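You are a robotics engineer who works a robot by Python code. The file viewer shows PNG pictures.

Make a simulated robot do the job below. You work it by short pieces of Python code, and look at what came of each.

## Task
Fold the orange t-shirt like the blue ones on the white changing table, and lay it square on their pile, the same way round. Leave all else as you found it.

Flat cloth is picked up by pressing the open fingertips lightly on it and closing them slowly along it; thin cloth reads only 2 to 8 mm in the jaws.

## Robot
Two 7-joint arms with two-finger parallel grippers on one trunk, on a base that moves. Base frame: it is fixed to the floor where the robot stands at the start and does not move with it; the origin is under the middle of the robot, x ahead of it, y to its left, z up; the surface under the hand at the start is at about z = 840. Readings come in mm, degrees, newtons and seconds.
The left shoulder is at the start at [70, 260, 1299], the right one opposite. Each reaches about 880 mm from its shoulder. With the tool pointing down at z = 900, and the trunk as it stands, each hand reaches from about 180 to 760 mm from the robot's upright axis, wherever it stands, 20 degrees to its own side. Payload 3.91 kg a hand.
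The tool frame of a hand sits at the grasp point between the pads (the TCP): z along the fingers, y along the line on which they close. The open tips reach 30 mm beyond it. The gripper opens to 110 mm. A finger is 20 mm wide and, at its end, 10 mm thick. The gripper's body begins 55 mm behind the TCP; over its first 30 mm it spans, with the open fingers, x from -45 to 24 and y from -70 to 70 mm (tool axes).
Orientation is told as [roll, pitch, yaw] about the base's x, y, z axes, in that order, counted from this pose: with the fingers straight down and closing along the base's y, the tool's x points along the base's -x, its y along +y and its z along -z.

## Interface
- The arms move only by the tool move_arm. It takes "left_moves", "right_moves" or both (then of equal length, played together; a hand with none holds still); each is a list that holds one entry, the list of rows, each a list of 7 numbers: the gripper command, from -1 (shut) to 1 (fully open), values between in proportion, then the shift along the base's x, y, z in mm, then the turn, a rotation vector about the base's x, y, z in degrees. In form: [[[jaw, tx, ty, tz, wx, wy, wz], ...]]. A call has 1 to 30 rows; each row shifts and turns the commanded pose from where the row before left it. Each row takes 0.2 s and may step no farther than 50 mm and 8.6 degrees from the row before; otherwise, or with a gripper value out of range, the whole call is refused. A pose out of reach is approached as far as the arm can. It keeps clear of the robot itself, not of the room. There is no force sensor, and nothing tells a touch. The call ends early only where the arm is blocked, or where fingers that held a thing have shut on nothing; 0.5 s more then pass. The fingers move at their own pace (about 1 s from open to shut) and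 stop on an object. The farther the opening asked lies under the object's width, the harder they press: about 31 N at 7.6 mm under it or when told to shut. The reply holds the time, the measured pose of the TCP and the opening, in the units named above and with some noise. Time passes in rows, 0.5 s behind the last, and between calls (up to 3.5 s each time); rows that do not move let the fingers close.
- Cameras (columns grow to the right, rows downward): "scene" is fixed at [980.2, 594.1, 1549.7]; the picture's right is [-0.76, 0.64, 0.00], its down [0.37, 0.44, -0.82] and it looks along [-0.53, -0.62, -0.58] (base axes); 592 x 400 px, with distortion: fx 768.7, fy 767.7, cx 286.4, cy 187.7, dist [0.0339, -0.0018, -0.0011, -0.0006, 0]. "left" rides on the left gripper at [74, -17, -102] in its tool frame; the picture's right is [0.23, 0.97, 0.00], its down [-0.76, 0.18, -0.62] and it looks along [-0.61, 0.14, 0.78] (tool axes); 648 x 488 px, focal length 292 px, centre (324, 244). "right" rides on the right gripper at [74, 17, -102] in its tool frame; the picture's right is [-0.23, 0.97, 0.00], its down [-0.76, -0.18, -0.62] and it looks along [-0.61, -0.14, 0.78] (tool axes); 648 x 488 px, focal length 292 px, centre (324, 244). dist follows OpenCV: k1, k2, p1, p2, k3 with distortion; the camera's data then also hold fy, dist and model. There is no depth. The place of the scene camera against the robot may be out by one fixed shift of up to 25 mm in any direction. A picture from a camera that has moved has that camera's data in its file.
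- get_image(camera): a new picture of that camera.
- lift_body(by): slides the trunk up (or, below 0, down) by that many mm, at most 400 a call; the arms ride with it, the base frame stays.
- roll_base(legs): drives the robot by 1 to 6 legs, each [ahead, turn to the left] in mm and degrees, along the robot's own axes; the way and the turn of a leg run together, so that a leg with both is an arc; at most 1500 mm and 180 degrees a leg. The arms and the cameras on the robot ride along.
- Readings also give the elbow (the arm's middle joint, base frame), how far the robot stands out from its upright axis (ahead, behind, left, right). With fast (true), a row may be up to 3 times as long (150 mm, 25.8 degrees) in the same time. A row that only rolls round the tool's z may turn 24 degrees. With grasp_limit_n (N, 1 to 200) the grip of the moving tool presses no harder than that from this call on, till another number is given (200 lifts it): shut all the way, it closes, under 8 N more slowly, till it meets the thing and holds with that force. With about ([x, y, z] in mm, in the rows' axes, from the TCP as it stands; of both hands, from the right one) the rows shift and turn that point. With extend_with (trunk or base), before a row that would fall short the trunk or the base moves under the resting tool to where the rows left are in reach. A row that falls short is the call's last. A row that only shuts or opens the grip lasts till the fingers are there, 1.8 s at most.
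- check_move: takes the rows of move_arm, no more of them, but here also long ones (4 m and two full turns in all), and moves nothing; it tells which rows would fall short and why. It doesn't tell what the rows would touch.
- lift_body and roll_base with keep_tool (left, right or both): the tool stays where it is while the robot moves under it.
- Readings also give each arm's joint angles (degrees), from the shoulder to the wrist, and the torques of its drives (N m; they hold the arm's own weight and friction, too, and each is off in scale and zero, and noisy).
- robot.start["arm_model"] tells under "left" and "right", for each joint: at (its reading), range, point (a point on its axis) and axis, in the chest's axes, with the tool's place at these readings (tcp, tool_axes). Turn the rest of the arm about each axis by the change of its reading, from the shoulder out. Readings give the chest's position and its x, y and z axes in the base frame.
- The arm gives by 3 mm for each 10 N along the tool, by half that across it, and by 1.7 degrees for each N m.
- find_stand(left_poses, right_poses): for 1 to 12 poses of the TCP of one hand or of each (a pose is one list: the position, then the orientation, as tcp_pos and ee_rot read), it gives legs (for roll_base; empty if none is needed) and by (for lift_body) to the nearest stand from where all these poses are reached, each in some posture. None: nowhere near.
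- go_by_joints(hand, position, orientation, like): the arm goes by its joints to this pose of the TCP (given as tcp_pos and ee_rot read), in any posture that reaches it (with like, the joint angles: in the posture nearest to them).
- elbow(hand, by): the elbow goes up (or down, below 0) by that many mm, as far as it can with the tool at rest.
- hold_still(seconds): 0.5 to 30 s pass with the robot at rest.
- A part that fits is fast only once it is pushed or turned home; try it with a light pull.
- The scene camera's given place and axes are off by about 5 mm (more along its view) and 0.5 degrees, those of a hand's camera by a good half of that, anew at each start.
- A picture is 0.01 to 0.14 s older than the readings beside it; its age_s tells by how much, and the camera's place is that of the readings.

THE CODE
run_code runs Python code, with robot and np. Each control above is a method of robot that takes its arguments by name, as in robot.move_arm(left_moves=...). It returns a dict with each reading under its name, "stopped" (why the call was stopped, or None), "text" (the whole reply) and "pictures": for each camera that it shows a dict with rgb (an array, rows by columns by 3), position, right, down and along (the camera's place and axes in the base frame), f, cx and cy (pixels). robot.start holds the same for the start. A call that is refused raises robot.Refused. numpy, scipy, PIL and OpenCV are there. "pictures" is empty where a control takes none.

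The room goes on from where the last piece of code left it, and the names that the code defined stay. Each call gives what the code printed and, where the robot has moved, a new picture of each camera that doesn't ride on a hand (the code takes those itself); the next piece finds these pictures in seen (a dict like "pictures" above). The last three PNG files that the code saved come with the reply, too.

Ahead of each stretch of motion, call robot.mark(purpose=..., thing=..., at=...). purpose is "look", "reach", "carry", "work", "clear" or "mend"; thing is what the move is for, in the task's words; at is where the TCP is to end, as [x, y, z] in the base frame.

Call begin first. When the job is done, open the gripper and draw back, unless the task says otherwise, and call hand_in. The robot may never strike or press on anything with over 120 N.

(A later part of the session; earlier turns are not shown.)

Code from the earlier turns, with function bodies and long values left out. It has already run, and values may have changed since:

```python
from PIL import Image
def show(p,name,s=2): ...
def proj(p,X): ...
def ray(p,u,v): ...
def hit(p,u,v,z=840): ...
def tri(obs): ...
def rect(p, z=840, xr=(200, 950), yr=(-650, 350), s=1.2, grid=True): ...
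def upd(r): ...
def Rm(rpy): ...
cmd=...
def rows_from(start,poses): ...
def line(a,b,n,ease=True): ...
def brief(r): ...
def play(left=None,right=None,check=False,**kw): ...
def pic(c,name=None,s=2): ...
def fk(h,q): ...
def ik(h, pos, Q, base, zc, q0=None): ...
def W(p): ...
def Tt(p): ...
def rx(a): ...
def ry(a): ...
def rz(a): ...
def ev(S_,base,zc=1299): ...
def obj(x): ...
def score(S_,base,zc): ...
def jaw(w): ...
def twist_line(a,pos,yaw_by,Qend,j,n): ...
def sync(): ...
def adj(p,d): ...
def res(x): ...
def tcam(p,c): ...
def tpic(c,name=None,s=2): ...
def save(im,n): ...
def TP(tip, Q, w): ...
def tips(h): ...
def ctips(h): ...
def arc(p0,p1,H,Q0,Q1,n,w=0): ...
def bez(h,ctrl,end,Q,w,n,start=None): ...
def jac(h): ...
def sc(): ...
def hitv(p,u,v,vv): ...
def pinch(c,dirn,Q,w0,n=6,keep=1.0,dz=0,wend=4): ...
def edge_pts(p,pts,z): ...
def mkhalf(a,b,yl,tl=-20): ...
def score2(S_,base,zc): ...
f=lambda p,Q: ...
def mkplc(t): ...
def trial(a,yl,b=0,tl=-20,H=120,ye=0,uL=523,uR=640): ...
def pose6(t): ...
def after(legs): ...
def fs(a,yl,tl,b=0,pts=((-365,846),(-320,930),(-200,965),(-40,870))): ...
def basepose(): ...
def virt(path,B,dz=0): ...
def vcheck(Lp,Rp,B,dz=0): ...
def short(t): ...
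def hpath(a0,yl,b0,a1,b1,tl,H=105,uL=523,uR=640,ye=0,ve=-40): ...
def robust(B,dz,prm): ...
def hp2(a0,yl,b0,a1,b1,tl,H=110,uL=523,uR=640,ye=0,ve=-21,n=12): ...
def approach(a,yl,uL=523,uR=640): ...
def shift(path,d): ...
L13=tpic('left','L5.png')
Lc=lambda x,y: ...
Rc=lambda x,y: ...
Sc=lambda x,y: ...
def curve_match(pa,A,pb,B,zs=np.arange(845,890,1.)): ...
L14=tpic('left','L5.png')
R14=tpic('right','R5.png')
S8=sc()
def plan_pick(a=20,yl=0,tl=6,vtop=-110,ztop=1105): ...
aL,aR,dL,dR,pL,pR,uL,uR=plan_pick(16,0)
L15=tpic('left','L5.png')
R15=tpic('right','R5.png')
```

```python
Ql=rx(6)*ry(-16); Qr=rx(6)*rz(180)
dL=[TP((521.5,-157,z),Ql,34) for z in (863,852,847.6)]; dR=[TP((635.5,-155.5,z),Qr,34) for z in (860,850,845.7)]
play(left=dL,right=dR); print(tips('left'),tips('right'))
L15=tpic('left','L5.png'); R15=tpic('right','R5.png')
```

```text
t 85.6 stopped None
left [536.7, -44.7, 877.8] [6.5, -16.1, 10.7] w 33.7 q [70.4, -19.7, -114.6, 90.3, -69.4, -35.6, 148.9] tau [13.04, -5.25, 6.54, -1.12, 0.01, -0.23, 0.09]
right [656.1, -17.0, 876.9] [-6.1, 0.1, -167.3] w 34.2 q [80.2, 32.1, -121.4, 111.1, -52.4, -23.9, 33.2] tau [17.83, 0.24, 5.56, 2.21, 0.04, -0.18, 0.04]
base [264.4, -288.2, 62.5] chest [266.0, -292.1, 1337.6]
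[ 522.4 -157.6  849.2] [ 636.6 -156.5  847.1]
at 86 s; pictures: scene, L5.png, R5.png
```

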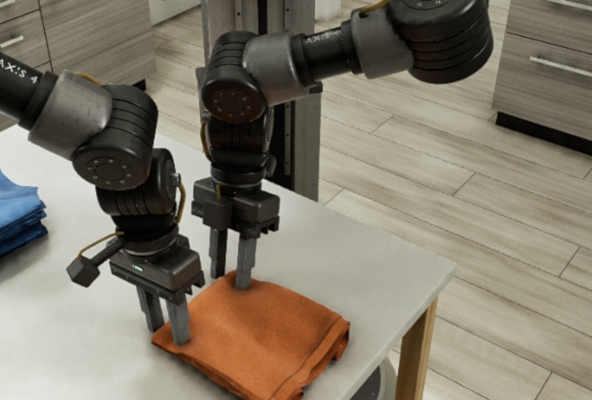

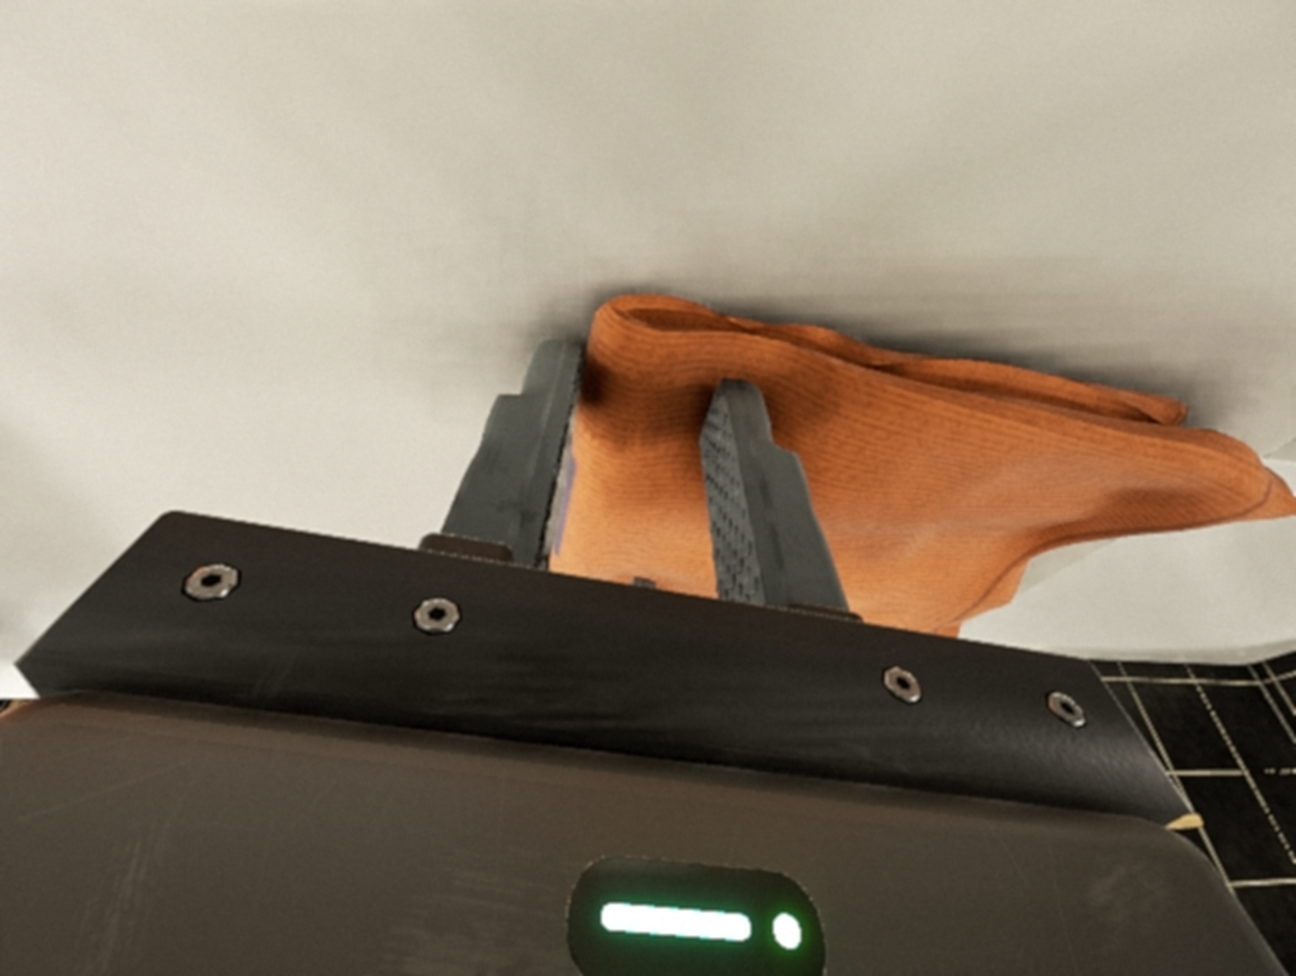

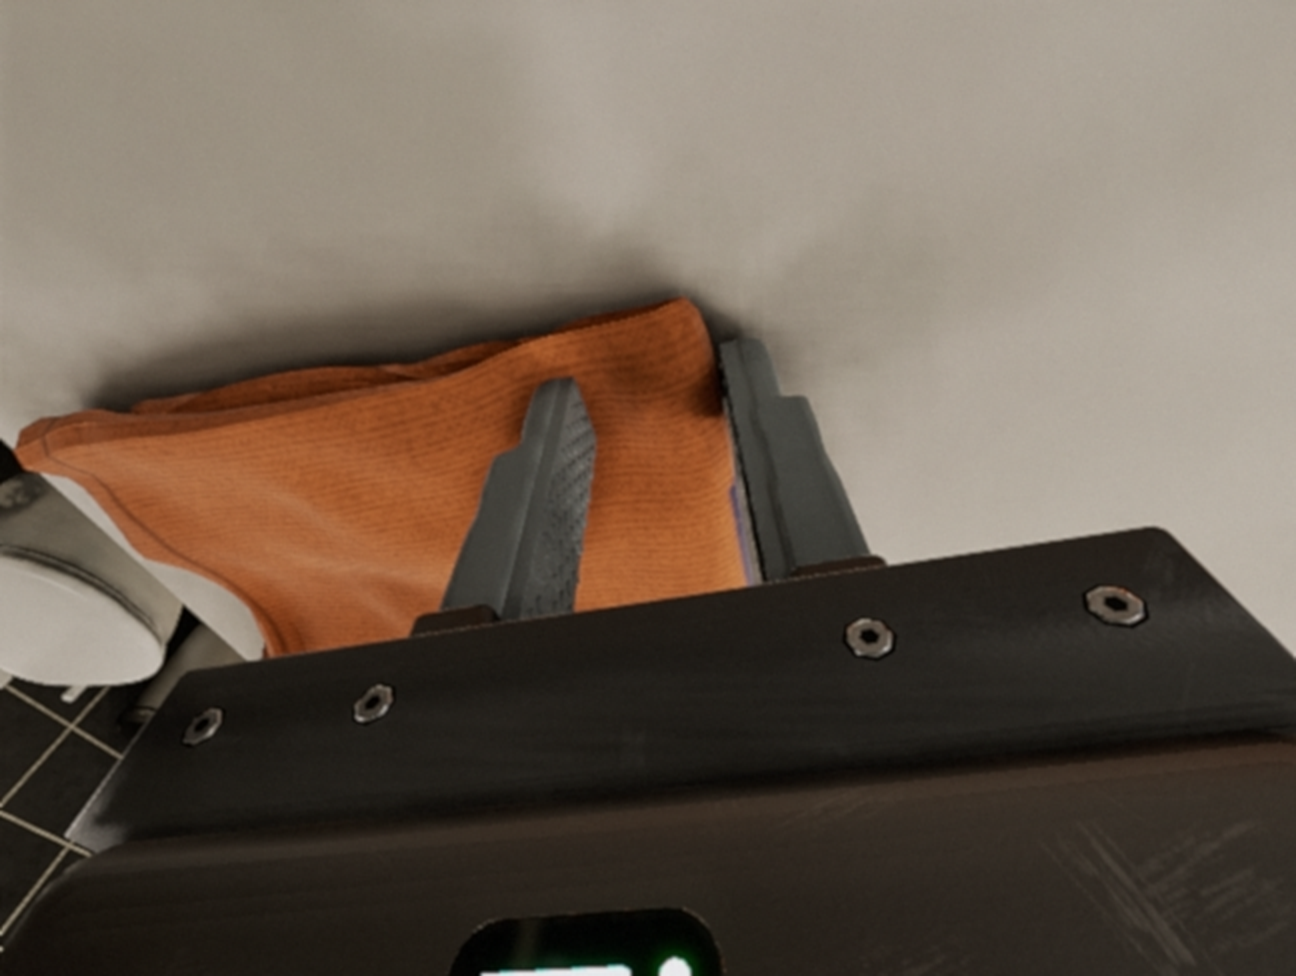

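```python
pL=pinch((521.5,-157,847.3),(0,1,0),Ql,34,n=6,dz=1.0,wend=11); pR=pinch((635.5,-155.5,845.3),(0,1,0),Qr,34,n=6,dz=1.0,wend=11)
robot.mark(purpose='work',thing='orange t-shirt: pinch its fold',at=list(pL[-1][0]))
play(left=pL,right=pR); print(tips('left'),tips('right'))
L15=tpic('left','L5.png'); R15=tpic('right','R5.png'); S9=sc()
Image.fromarray(S9['rgb']).crop((140,250,360,400)).resize((1320,900),Image.LANCZOS).save('c.png')
```

```text
t 92.9 stopped None
left [535.0, -34.4, 879.4] [6.1, -15.8, 10.7] w 7.6 q [70.9, -18.1, -114.1, 90.6, -68.4, -34.9, 147.1] tau [13.96, -3.73, 6.16, -1.57, -0.29, -0.21, 0.0]
right [653.4, -6.8, 878.2] [-6.0, 0.0, -167.6] w 8.3 q [80.9, 30.4, -122.0, 109.5, -51.9, -22.3, 33.8] tau [19.41, 0.35, 5.88, 1.17, 0.22, -0.49, 0.04]
base [264.4, -288.2, 62.5] chest [265.9, -292.6, 1338.5]
[ 522.8 -147.4  850.7] [ 636.2 -146.   848.4]
at 93 s; pictures: scene, L5.png, R5.png, c.png
```

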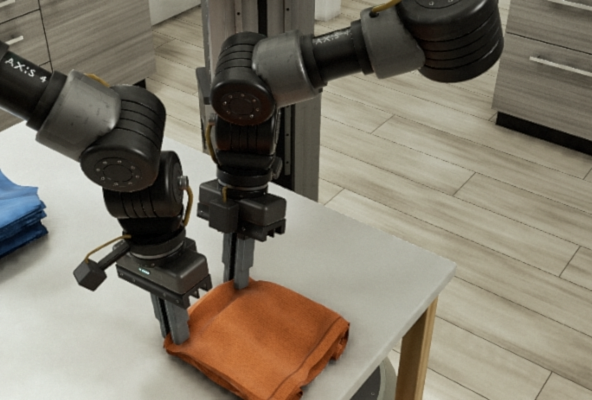

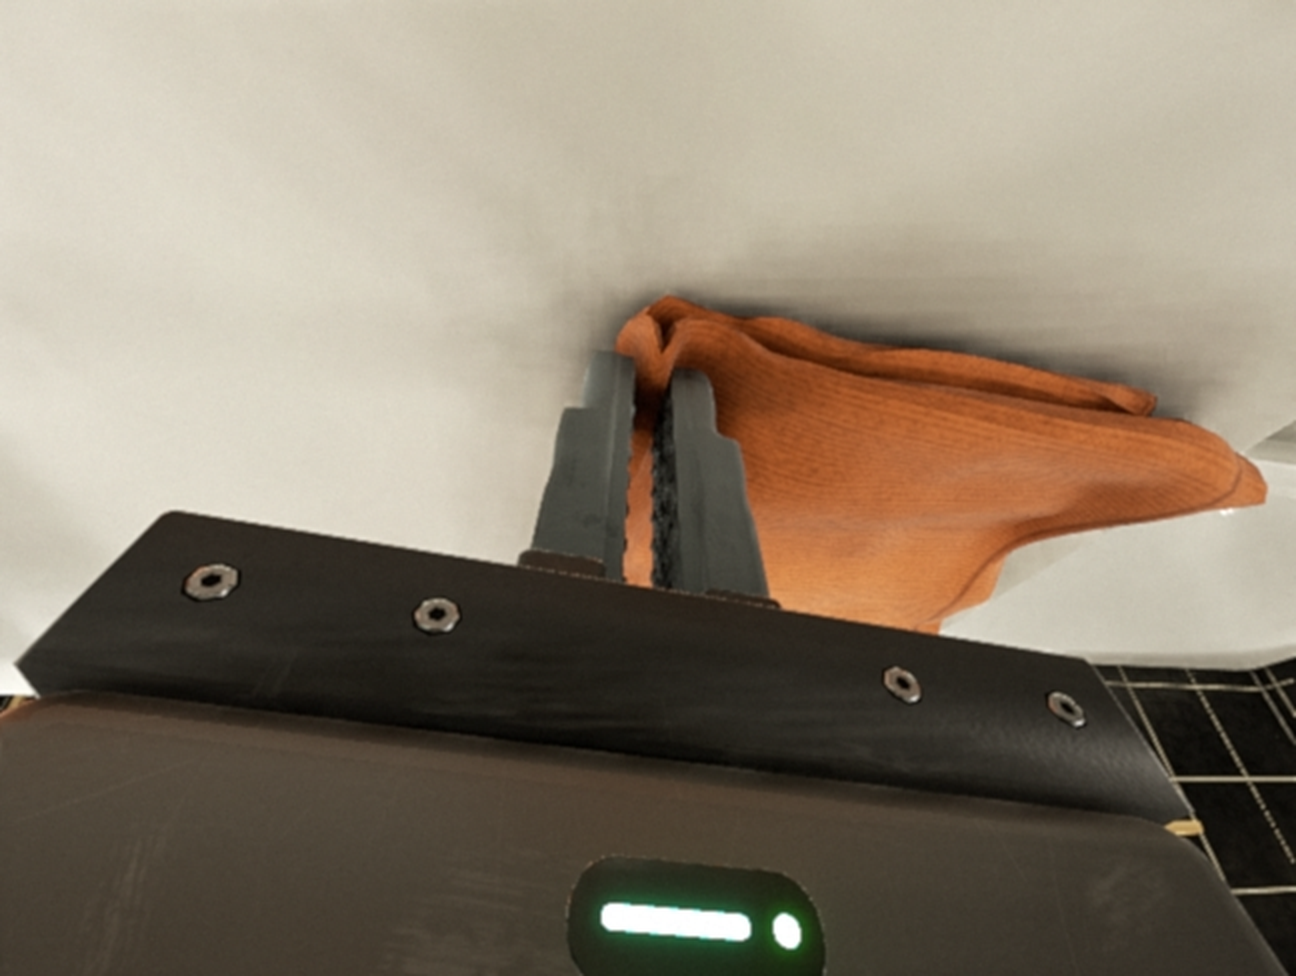

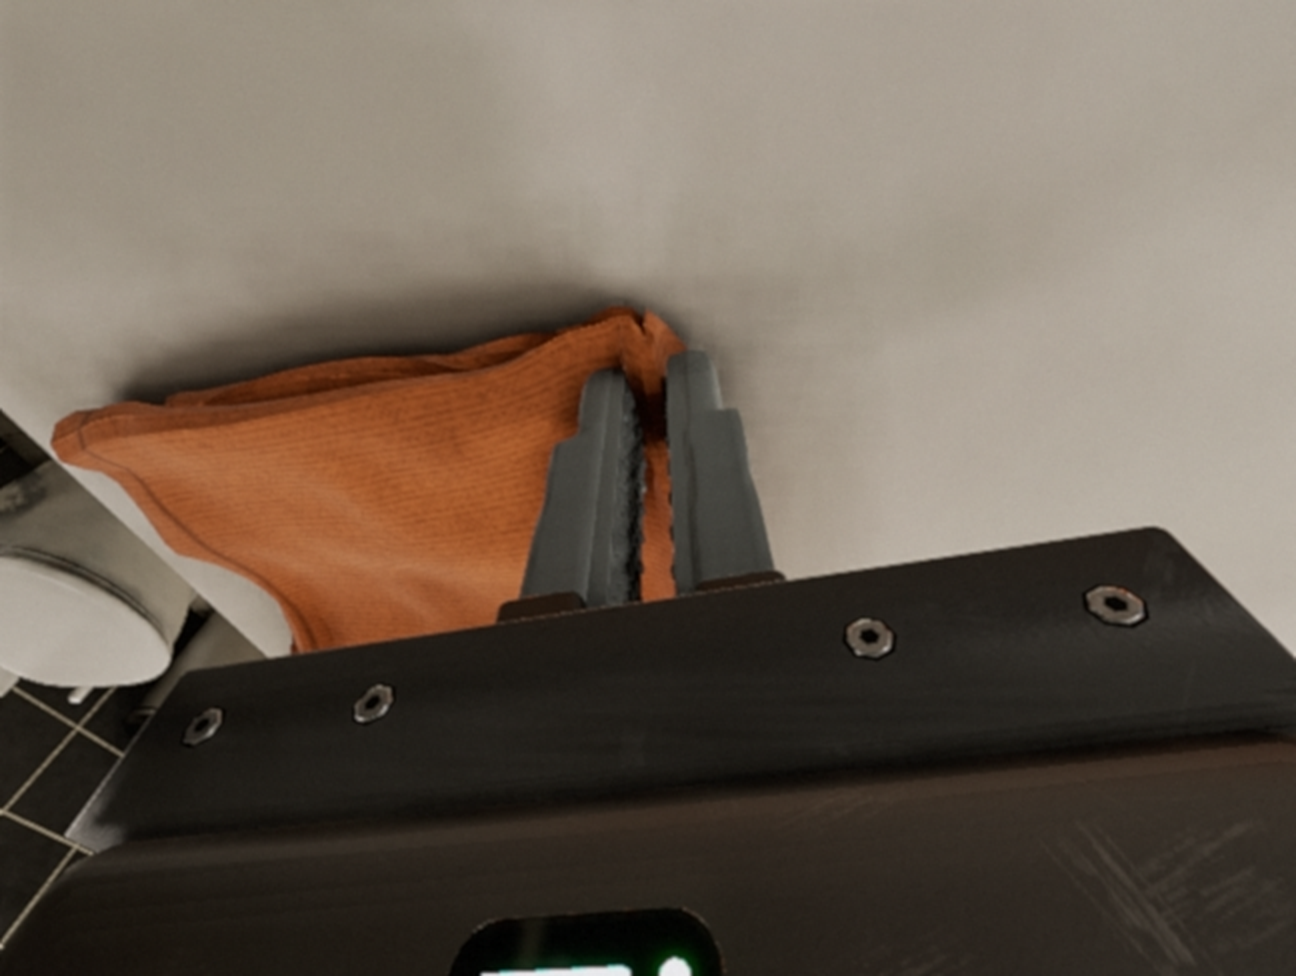

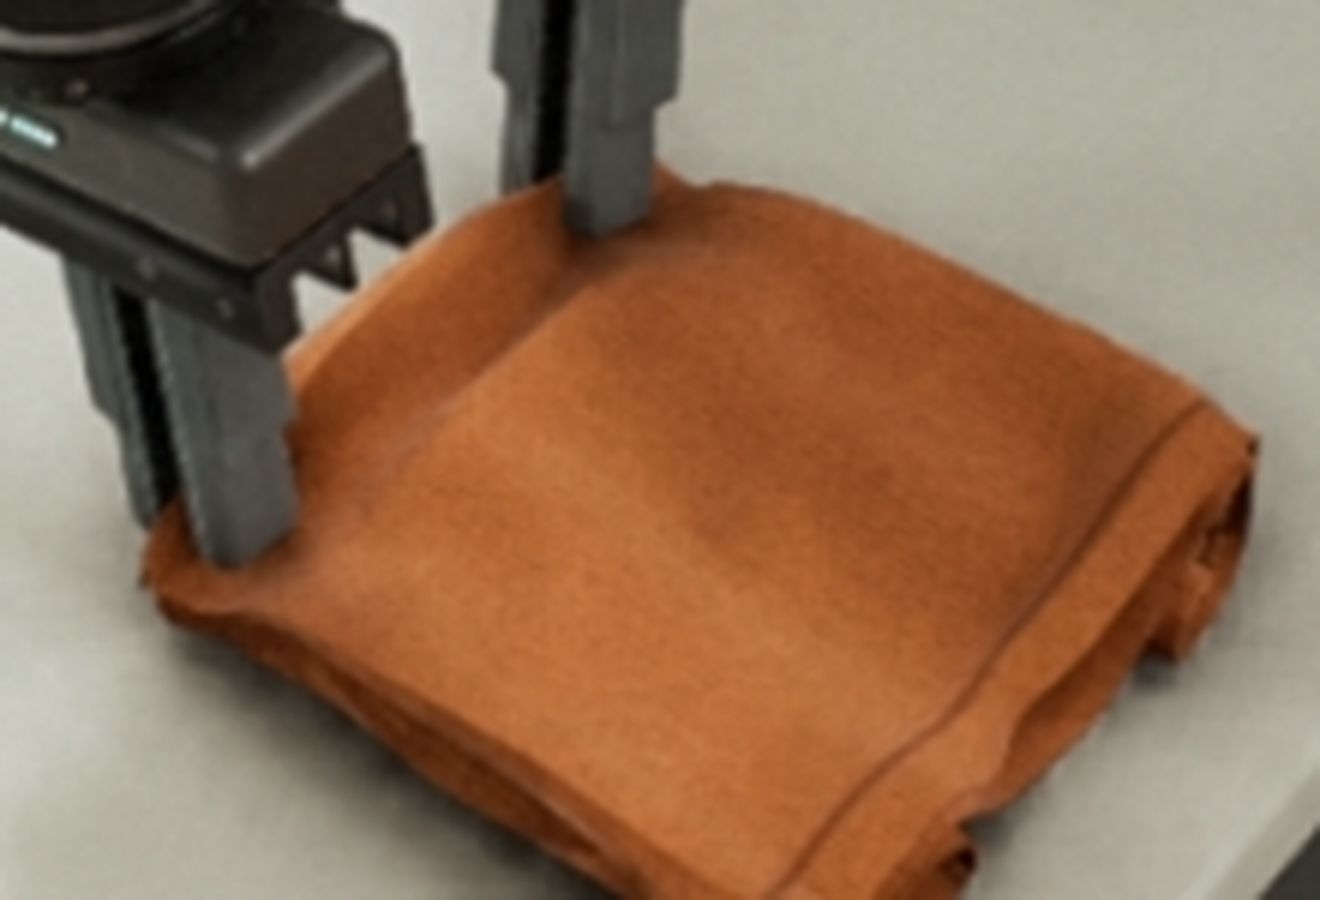

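```python
uL=bez('left',[(522,-140,905),(522,-100,985)],(522,-105,1107),ry(-14),0,12); uR=bez('right',[(636,-139,903),(636,-99,983)],(636,-104,1105),ry(2)*rz(180),0,12)
play(left=uL,right=uR,check=True)
robot.mark(purpose='carry',thing='folded orange t-shirt, to the pile',at=list(W((745,-467,950))))
play(left=uL,right=uR); print(tips('left'),tips('right'))
L16=tpic('left','L5.png'); R16=tpic('right','R5.png'); S10=sc(); show(S10,'c.png')
```

```text
every row is in reach
t 96.4 stopped None
left [526.1, 8.7, 1137.1] [0.2, -14.0, 12.4] w 7.1 q [106.9, -8.7, -95.3, 111.4, -72.2, -0.6, 161.3] tau [15.48, 2.55, 7.58, -4.6, 0.09, -0.37, 0.02]
right [645.9, 36.3, 1135.1] [-0.3, -1.9, -167.5] w 7.6 q [114.3, 27.1, -113.4, 117.0, -68.1, 14.9, 48.2] tau [20.7, -1.54, 7.22, -1.47, -0.13, -0.29, 0.07]
base [264.4, -288.2, 62.5] chest [266.2, -291.7, 1337.9]
[ 522.6 -106.2 1108. ] [ 637.3 -105.3 1105.1]
at 98 s; pictures: scene, L5.png, R5.png, c.png
```

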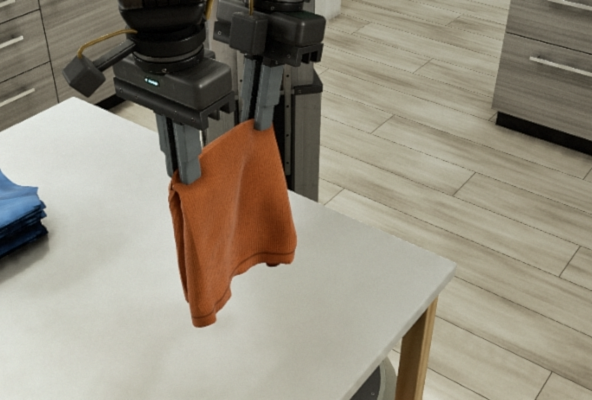

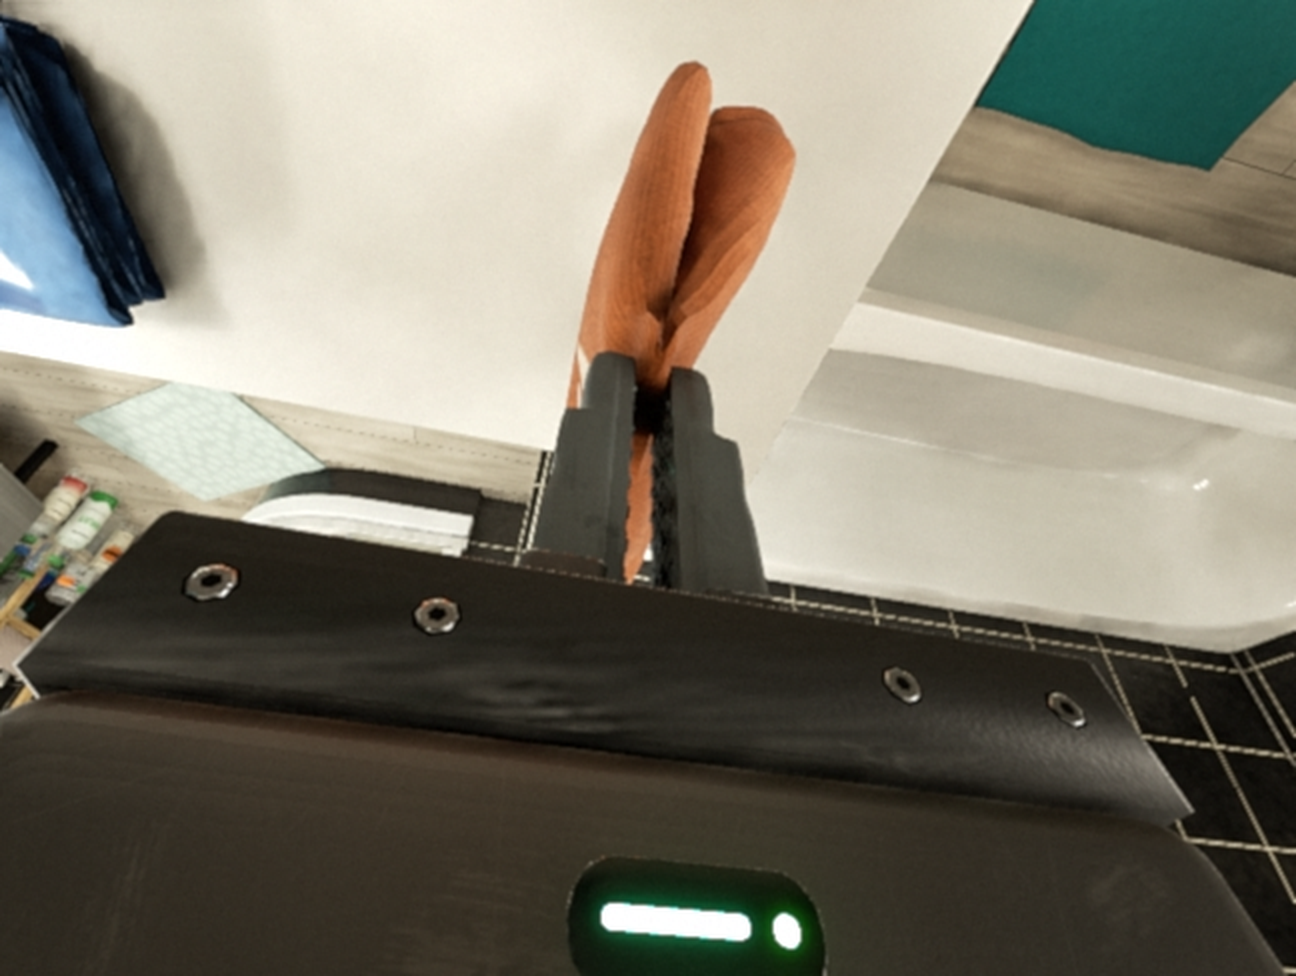

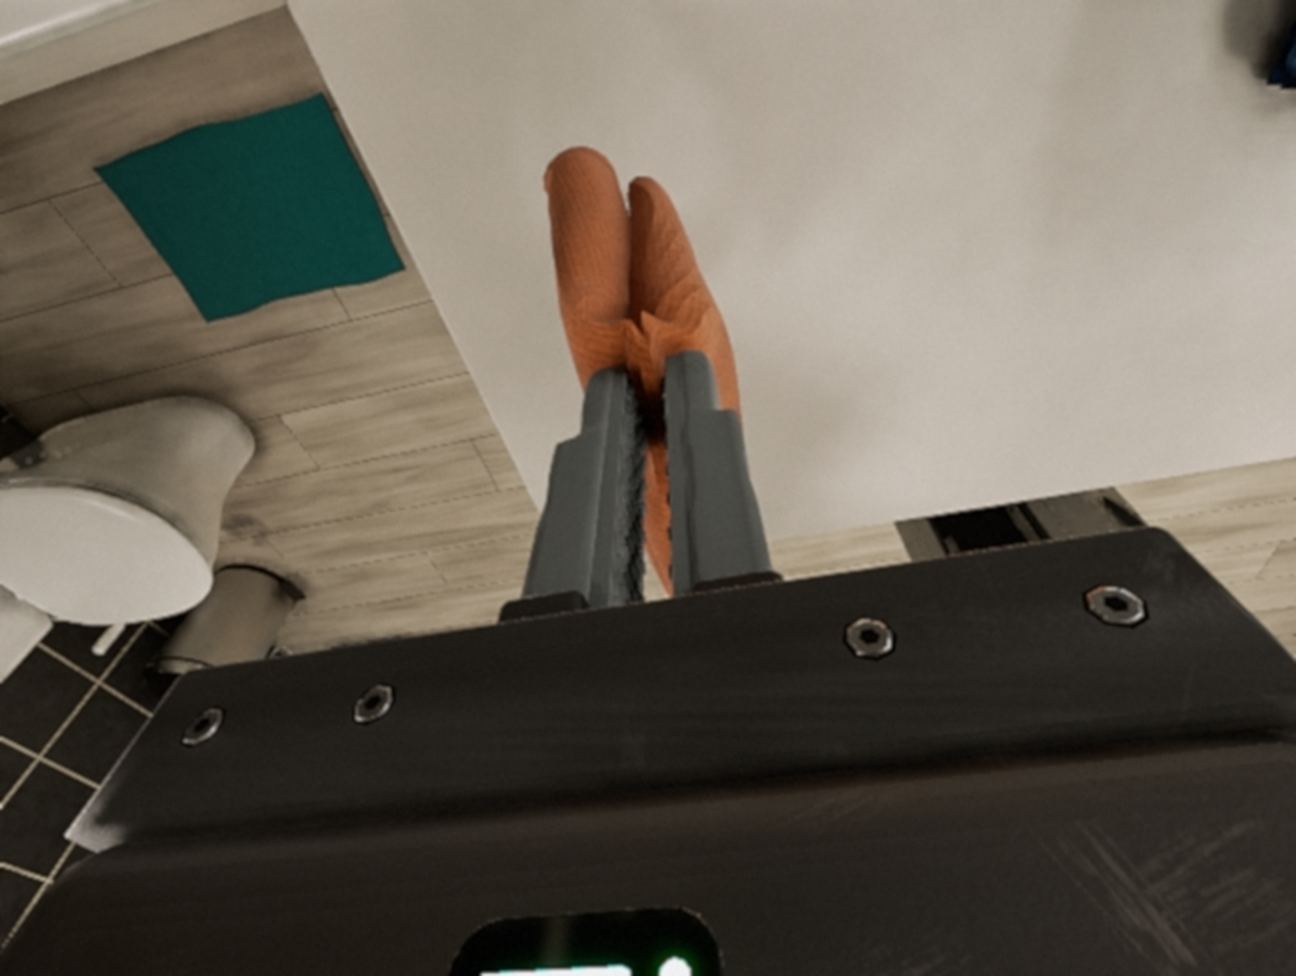

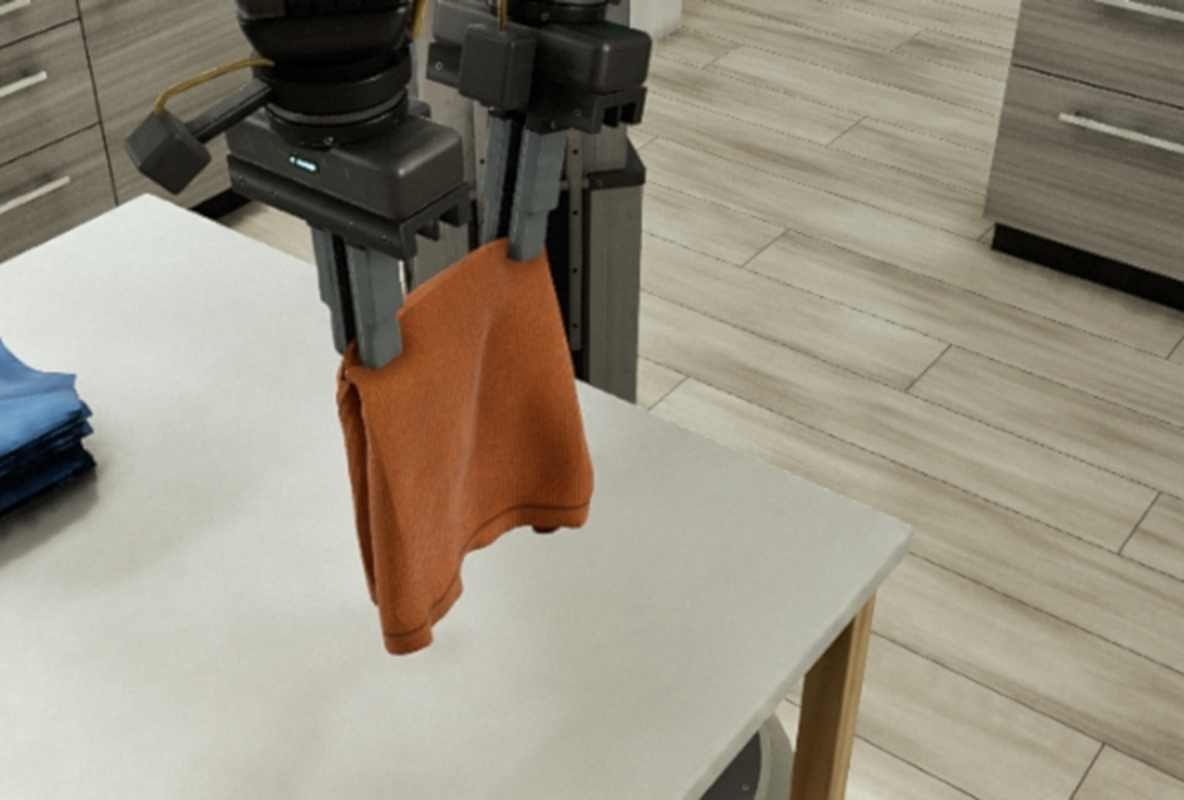

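```python
print('hem far',tri([(S10,405/2-.5,655/2-.5),(R16,580/2-.5,148/2-.5)]))
print('hem near',tri([(S10,583/2-.5,525/2-.5),(L16,775/2-.5,112/2-.5)]))
for vv in(-105,-115,-125): print('neck tip near',hitv(S10,545/2-.5,532/2-.5,vv).round(), 'shoulder far',hitv(S10,376/2-.5,604/2-.5,vv).round(),hitv(R16,645/2-.5,177/2-.5,vv).round())
def QP(t,h): return ry(t)*(rx(-10)*rz(-90) if h=='left' else rx(6)*rz(90))
def place(t=25,VL=-467,VR=-581):
    pts=[(585,1095,0),(615,1075,3),(650,1045,7),(685,1005,12),(715,965,18),(738,935,t),(748,922,t),(765,930,t),(785,950,t-8),(775,990,5)]
    return [TP((u,VL,z),QP(a,'left'),0) for u,z,a in pts],[TP((u,VR,z),QP(a,'right'),0) for u,z,a in pts]
for B in ((225,-333,-8),(225,-333,-13),(225,-333,-18),(238,-330,-13)):
    for t in (22,30): print(B,t,short(vcheck(*place(t),B)))
```

```text
hem far (array([662.18124468, -75.36411067, 928.09974653]), [array([-2.8,  1.2]), array([-0.9,  3.9])])
hem near (array([511.87948668, -60.93439745, 927.35332329]), [array([ 1.2, -0. ]), array([-1.6,  0.7])])
neck tip near [ 496. -105.  888.] shoulder far [ 648. -105.  940.] [ 653. -105.  956.]
neck tip near [ 484. -115.  874.] shoulder far [ 639. -115.  927.] [ 688. -115. 1116.]
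neck tip near [ 471. -125.  860.] shoulder far [ 630. -125.  915.] [ 723. -125. 1277.]
(225, -333, -8) 22 OK
(225, -333, -8) 30 l rows 12 joint 3 at its end  18.0 | r rows 11, 12 joint 3 at its end  16.0
(225, -333, -13) 22 r rows 12 joint 3 at its end  10.0
(225, -333, -13) 30 r rows 10, 11, 12, 13 joint 3 at its end  12.0
(225, -333, -18) 22 r rows 10, 11, 12, 13 joint 3 at its end  4.0
(225, -333, -18) 30 r rows 10, 11, 12, 13 joint 3 at its end  23.0
(238, -330, -13) 22 OK
(238, -330, -13) 30 r rows 10, 11, 12, 13 joint 3 at its end  7.0
at 98 s; pictures: scene
```

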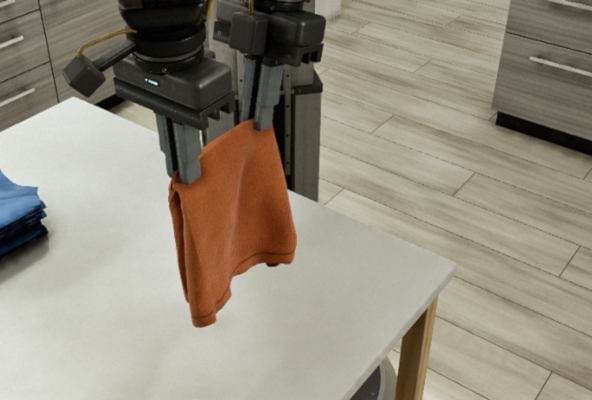

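```python
def place(t=22,VL=-467,VR=-581,u0=530,aL=10,aR=6):
    pts=[(u0,1105,0),(u0+5,1072,0),(565,1062,0),(600,1050,3),(640,1025,7),(680,990,12),(712,958,t-5),(735,932,t),(749,917,t),(765,925,t),(785,945,t-8),(775,990,5)]
    return [TP((u,VL,z),ry(a)*rx(-aL)*rz(-90),0) for u,z,a in pts],[TP((u,VR,z),ry(a)*rx(aR)*rz(90),0) for u,z,a in pts]
for B in ((225,-333,-8),(225,-333,-5),(215,-336,-8),(235,-330,-8)):
  for dz in (0,-30):
    for t,aL_,aR_ in ((22,10,6),(26,14,2)): print(B,dz,t,aL_,short(vcheck(*place(t,aL=aL_,aR=aR_),B,dz)))
```

```text
(225, -333, -8) 0 22 10 r rows 5 joint 3, 4 at its end  9.0
(225, -333, -8) 0 26 14 r rows 5, 14 joint 4 at its end  14.0
(225, -333, -8) -30 22 10 r rows 5, 6 joint 4 at its end  14.0
(225, -333, -8) -30 26 14 r rows 5, 6, 14 joint 4 at its end  14.0
(225, -333, -5) 0 22 10 r rows 4, 5, 6 joint 4 at its end  6.0
(225, -333, -5) 0 26 14 r rows 4, 5, 6 joint 4 at its end  6.0
(225, -333, -5) -30 22 10 r rows 4, 5, 6 joint 4 at its end  6.0
(225, -333, -5) -30 26 14 r rows 4, 5, 6 joint 4 at its end  6.0
(215, -336, -8) 0 22 10 OK
(215, -336, -8) 0 26 14 r rows 13, 14 joint 3 at its end  11.0
(215, -336, -8) -30 22 10 OK
(215, -336, -8) -30 26 14 r rows 13, 14 joint 3 at its end  4.0
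(235, -330, -8) 0 22 10 r rows 5, 6 joint 3, 4 at its end  19.0
(235, -330, -8) 0 26 14 r rows 5, 6, 14 joint 3, 4 at its end  20.0
(235, -330, -8) -30 22 10 r rows 5, 6 joint 3, 4 at its end  20.0
(235, -330, -8) -30 26 14 r rows 5, 6 joint 4 at its end  21.0
at 98 s; pictures: scene
```

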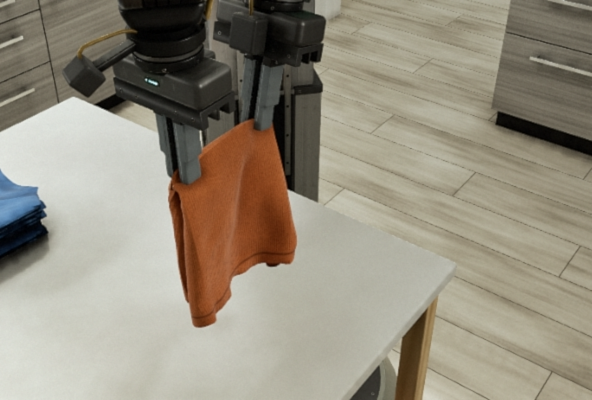

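```python
def pair(c,yaw,t,aL=12,aR=4,w=0,half=57,dzL=1.5):
    # c: midpoint of the two grips (tips); yaw 0 = left grip toward +v, hands facing +u
    Z=rz(yaw); c=np.array(c,float)
    return TP(c+Z.apply([0,half,dzL]),Z*ry(t)*rx(-aL)*rz(-90),w),TP(c+Z.apply([0,-half,0]),Z*ry(t)*rx(aR)*rz(90),w)
Bf=(215,-336,-8); u0,v0,h0=basepose(); dh=h0-Bf[2]
cE=rz(dh).apply([530-Bf[0],-524-Bf[1],0])+[u0,v0,1105]; cS=(ctips('left')+ctips('right'))/2
print(cS,cE,dh)
Lp,Rp=[],[]
for i in range(1,8):
    t=i/7; t=0.5*t+0.5*(3*t*t-2*t**3)
    a,b=pair(cS*(1-t)+cE*t,90*(1-t)+dh*t,5*t,14-2*t,2+2*t); Lp.append(a); Rp.append(b)
print(np.round(rows_from(cmd['left'],Lp),1)[:2],np.round(rows_from(cmd['right'],Rp),1)[:2])
play(left=Lp,right=Rp,check=True)
```

```text
[ 579.  -104.5 1106. ] [ 523.04590392 -176.27416873 1105.        ] 57.81759178719066
[[-1.  -4.6 -3.9  0.4 -0.5  0.1 -3.2]
 [-1.  -6.1 -6.3 -0.1 -0.7  0.2 -4.6]] [[ -1.   -3.1 -11.5   0.9  -0.5   0.1  -3.2]
 [ -1.   -4.8 -16.   -0.2  -0.7   0.2  -4.6]]
every row is in reach
at 98 s; pictures: scene
```

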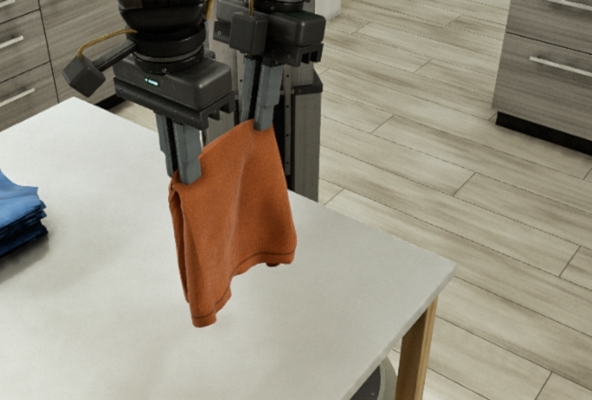

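```python
robot.mark(purpose='carry',thing='folded orange t-shirt, to the pile',at=list(W((750,-467,945))))
r=play(left=Lp,right=Rp)
if r['stopped'] is None:
    r=upd(robot.roll_base(legs=[[20,-57.8]])); brief(r); print(r['text'][-100:]); sync(); print(basepose(),tips('left'),tips('right'))
L17=tpic('left','L5.png'); R17=tpic('right','R5.png'); S11=sc(); show(S11,'c.png')
```

```text
t 99.6 stopped None
left [491.3, -35.6, 1136.3] [-5.1, -12.0, -18.4] w 6.9 q [104.4, -5.2, -92.5, 117.5, -67.5, 6.4, 134.0] tau [15.42, 2.14, 7.49, -4.94, 0.36, -0.17, -0.01]
right [607.1, -76.3, 1135.0] [5.0, -3.8, 160.2] w 7.3 q [115.5, 33.3, -109.6, 141.2, -65.8, 13.8, 98.7] tau [17.65, -2.04, 6.11, -0.86, 0.02, -0.02, 0.05]
base [264.4, -288.2, 62.5] chest [266.9, -291.9, 1338.2]
t 102.8 stopped None
left [620.0, -329.1, 1135.9] [-5.2, -12.0, -75.7] w 6.6 q [104.3, -5.2, -92.6, 117.3, -67.5, 6.5, 133.4] tau [15.15, 2.47, 7.46, -5.01, 0.39, -0.22, -0.07]
right [648.9, -448.5, 1134.5] [5.2, -3.7, 102.8] w 7.0 q [115.4, 33.3, -109.6, 141.0, -65.9, 13.8, 99.0] tau [17.84, -2.47, 6.31, -0.8, 0.0, -0.07, 0.08]
base [282.7, -277.2, 5.5] chest [282.3, -280.4, 1338.2]
, 1338.2]
chest axes: [[0.9955, 0.0946, -0.0003], [-0.0946, 0.9955, -0.0004], [0.0003, 0.0004, 1.0]]
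(np.float64(214.33393700771788), np.float64(-335.2288970938687), np.float64(-7.171618905779634)) [ 530.7 -462.7 1106.7] [ 532.7 -577.3 1104.7]
at 104 s; pictures: scene, L5.png, R5.png, c.png
```

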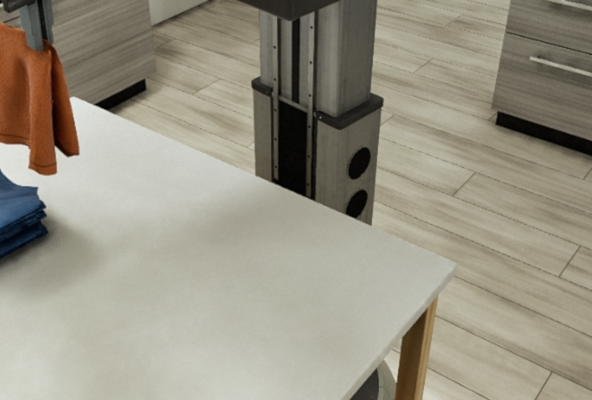

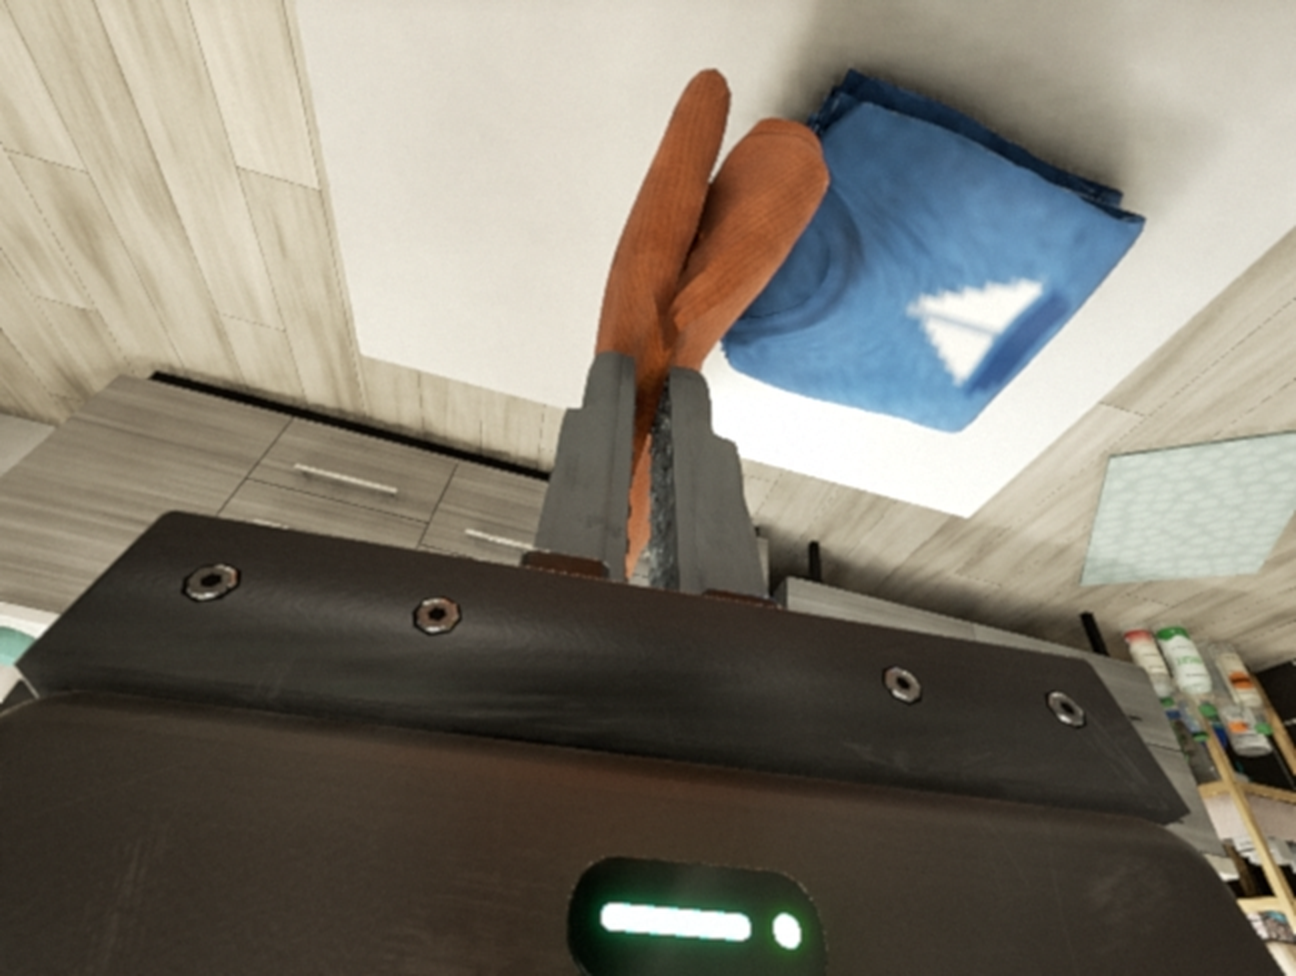

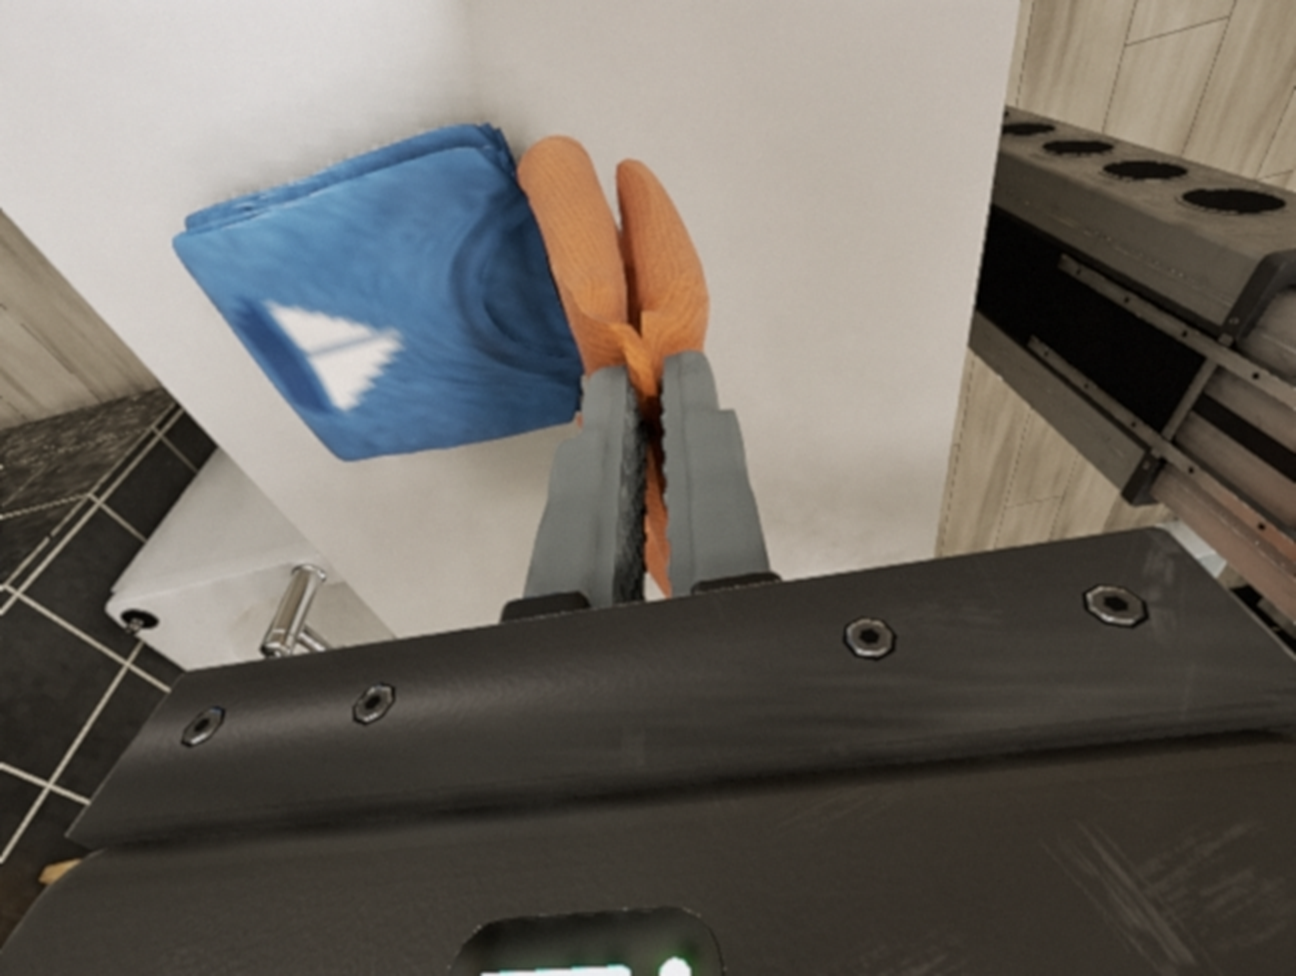

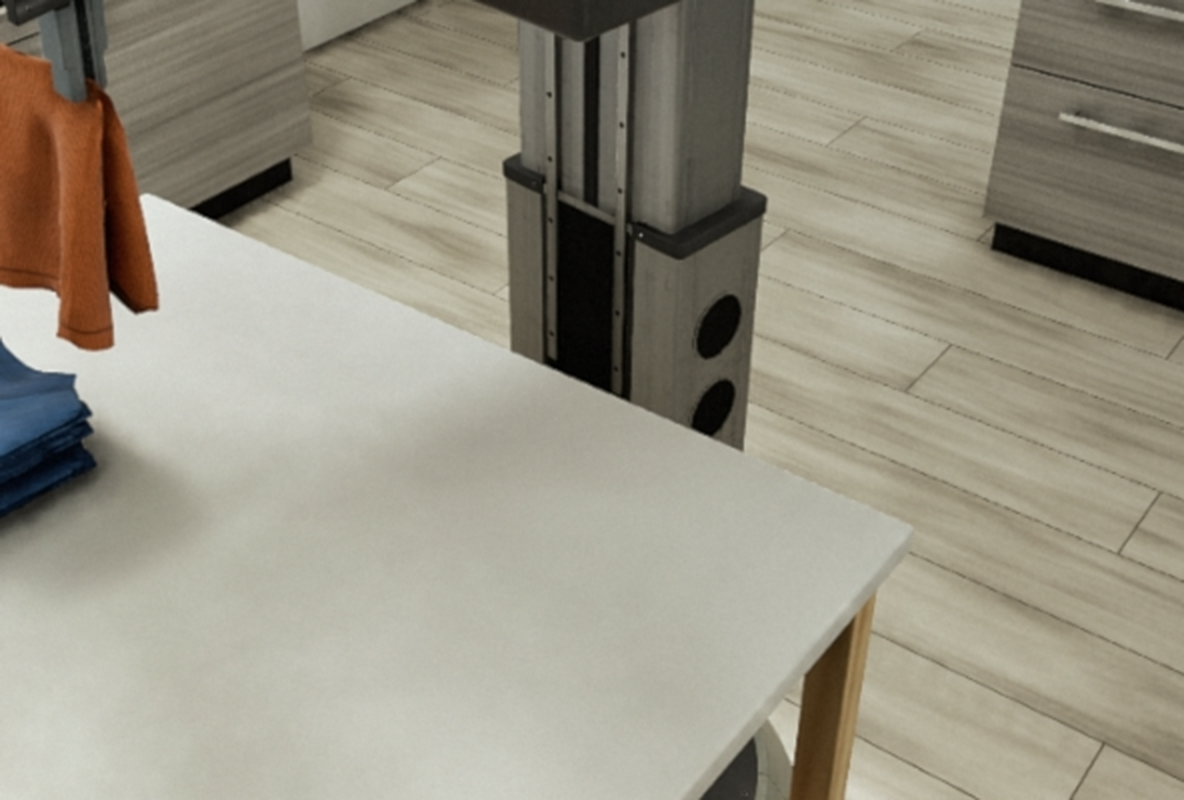

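```python
save(np.hstack([rect(p,z=897,xr=(530,800),yr=(-640,-410),s=3) for p in (L17,R17)]),'a.png')
print('hem L',tri([(S11,60/2-.5,337/2-.5),(L17,829/2-.5,178/2-.5)]),tri([(S11,112/2-.5,347/2-.5),(L17,765/2-.5,120/2-.5)]))
print('shoulder L',tri([(S11,158/2-.5,309/2-.5),(L17,712/2-.5,70/2-.5)]))
print('hem R',hit(R17,550/2,138/2,928),hit(R17,519/2,170/2,928),'shoulder R',hit(R17,628/2,160/2,940))
print('pile corners',tri([(L17,1144/2-.5,218/2-.5),(R17,345/2-.5,461/2-.5)]),tri([(L17,960/2-.5,432/2-.5),(R17,173/2-.5,240/2-.5)]))
```

```text
hem L (array([ 588.97068378, -456.60185913,  945.72670225]), [array([0.8, 0.1]), array([0.4, 1.3])]) (array([ 555.94083865, -449.40877373,  922.62414271]), [array([ 0.4, -0. ]), array([0.2, 0.6])])
shoulder L (array([ 526.1120016 , -431.21875283,  946.73370082]), [array([-0.5, -0.1]), array([-0.4, -0.8])])
hem R [ 555.33574503 -606.13606583  928.        ] [ 573.21593974 -597.25956931  928.        ] shoulder R [ 523.70919054 -592.01252453  940.        ]
pile corners (array([ 760.62665899, -446.54277002,  891.16221717]), [array([0.7, 0.4]), array([ 0.5, -0.3])]) (array([ 763.98244335, -602.36755514,  893.2283094 ]), [array([-0.4, -0.3]), array([-0.6,  0.3])])
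at 104 s; pictures: a.png
```

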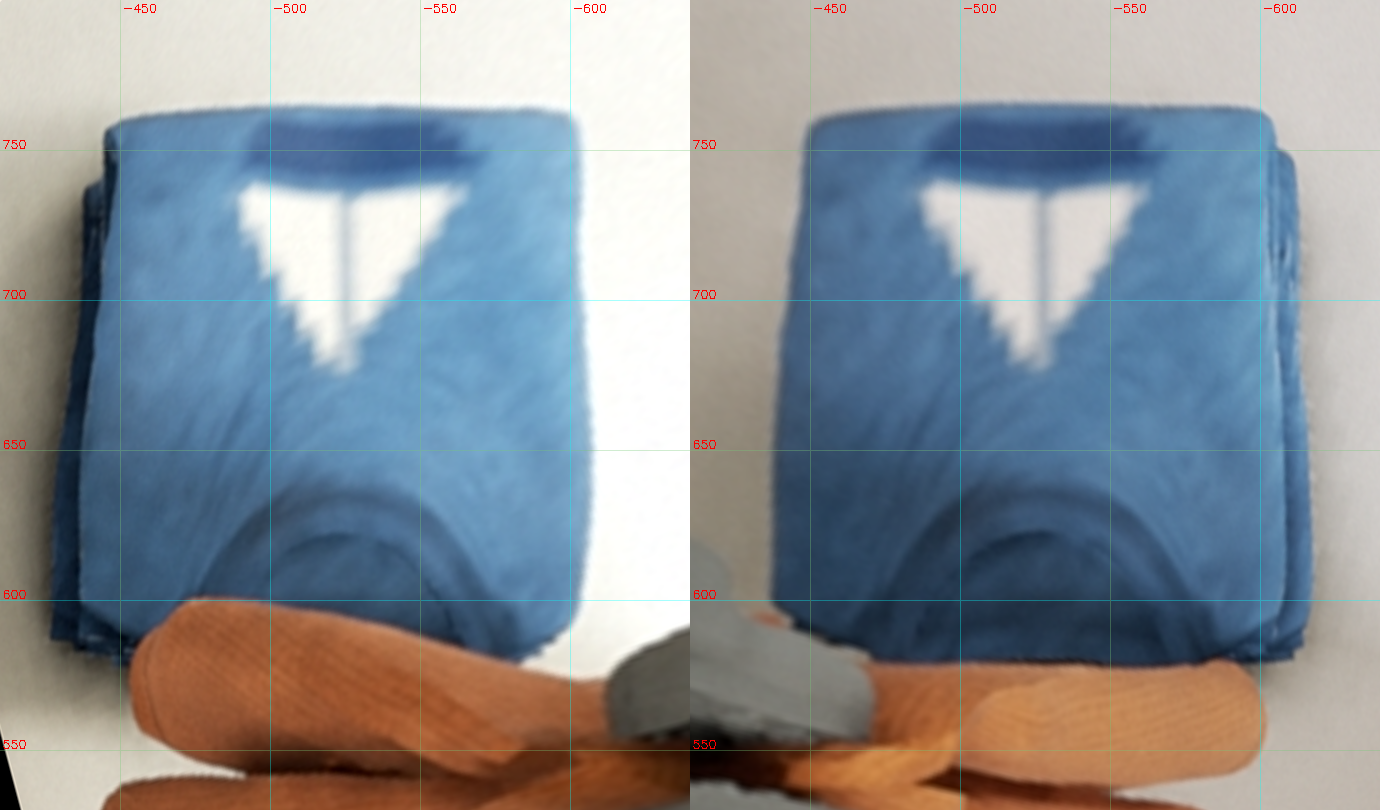

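```python
def pairs(pts,vc=-527,w=0):
    o=[pair((u,vc,z),0,t,w=(w if not np.iterable(w) else w[i])) for i,(u,z,t) in enumerate(pts)]; return [a for a,b in o],[b for a,b in o]
p1=[(523,1096,9),(517,1082,12),(520,1068,12),(534,1062,11),(556,1059,10),(580,1054,9),(604,1045,9),(628,1033,10),(650,1018,11),(668,1002,12)]
p2=[(686,985,14),(704,966,16),(720,948,19),(734,933,21),(744,922,22),(749,917,22)]
p3=[(752,918,22),(760,923,22),(772,930,20),(785,945,14),(778,990,5)]
a,b=pairs(p1+p2+p3); play(left=a,right=b,check=True)
```

```text
every row is in reach
at 104 s; pictures: scene
```

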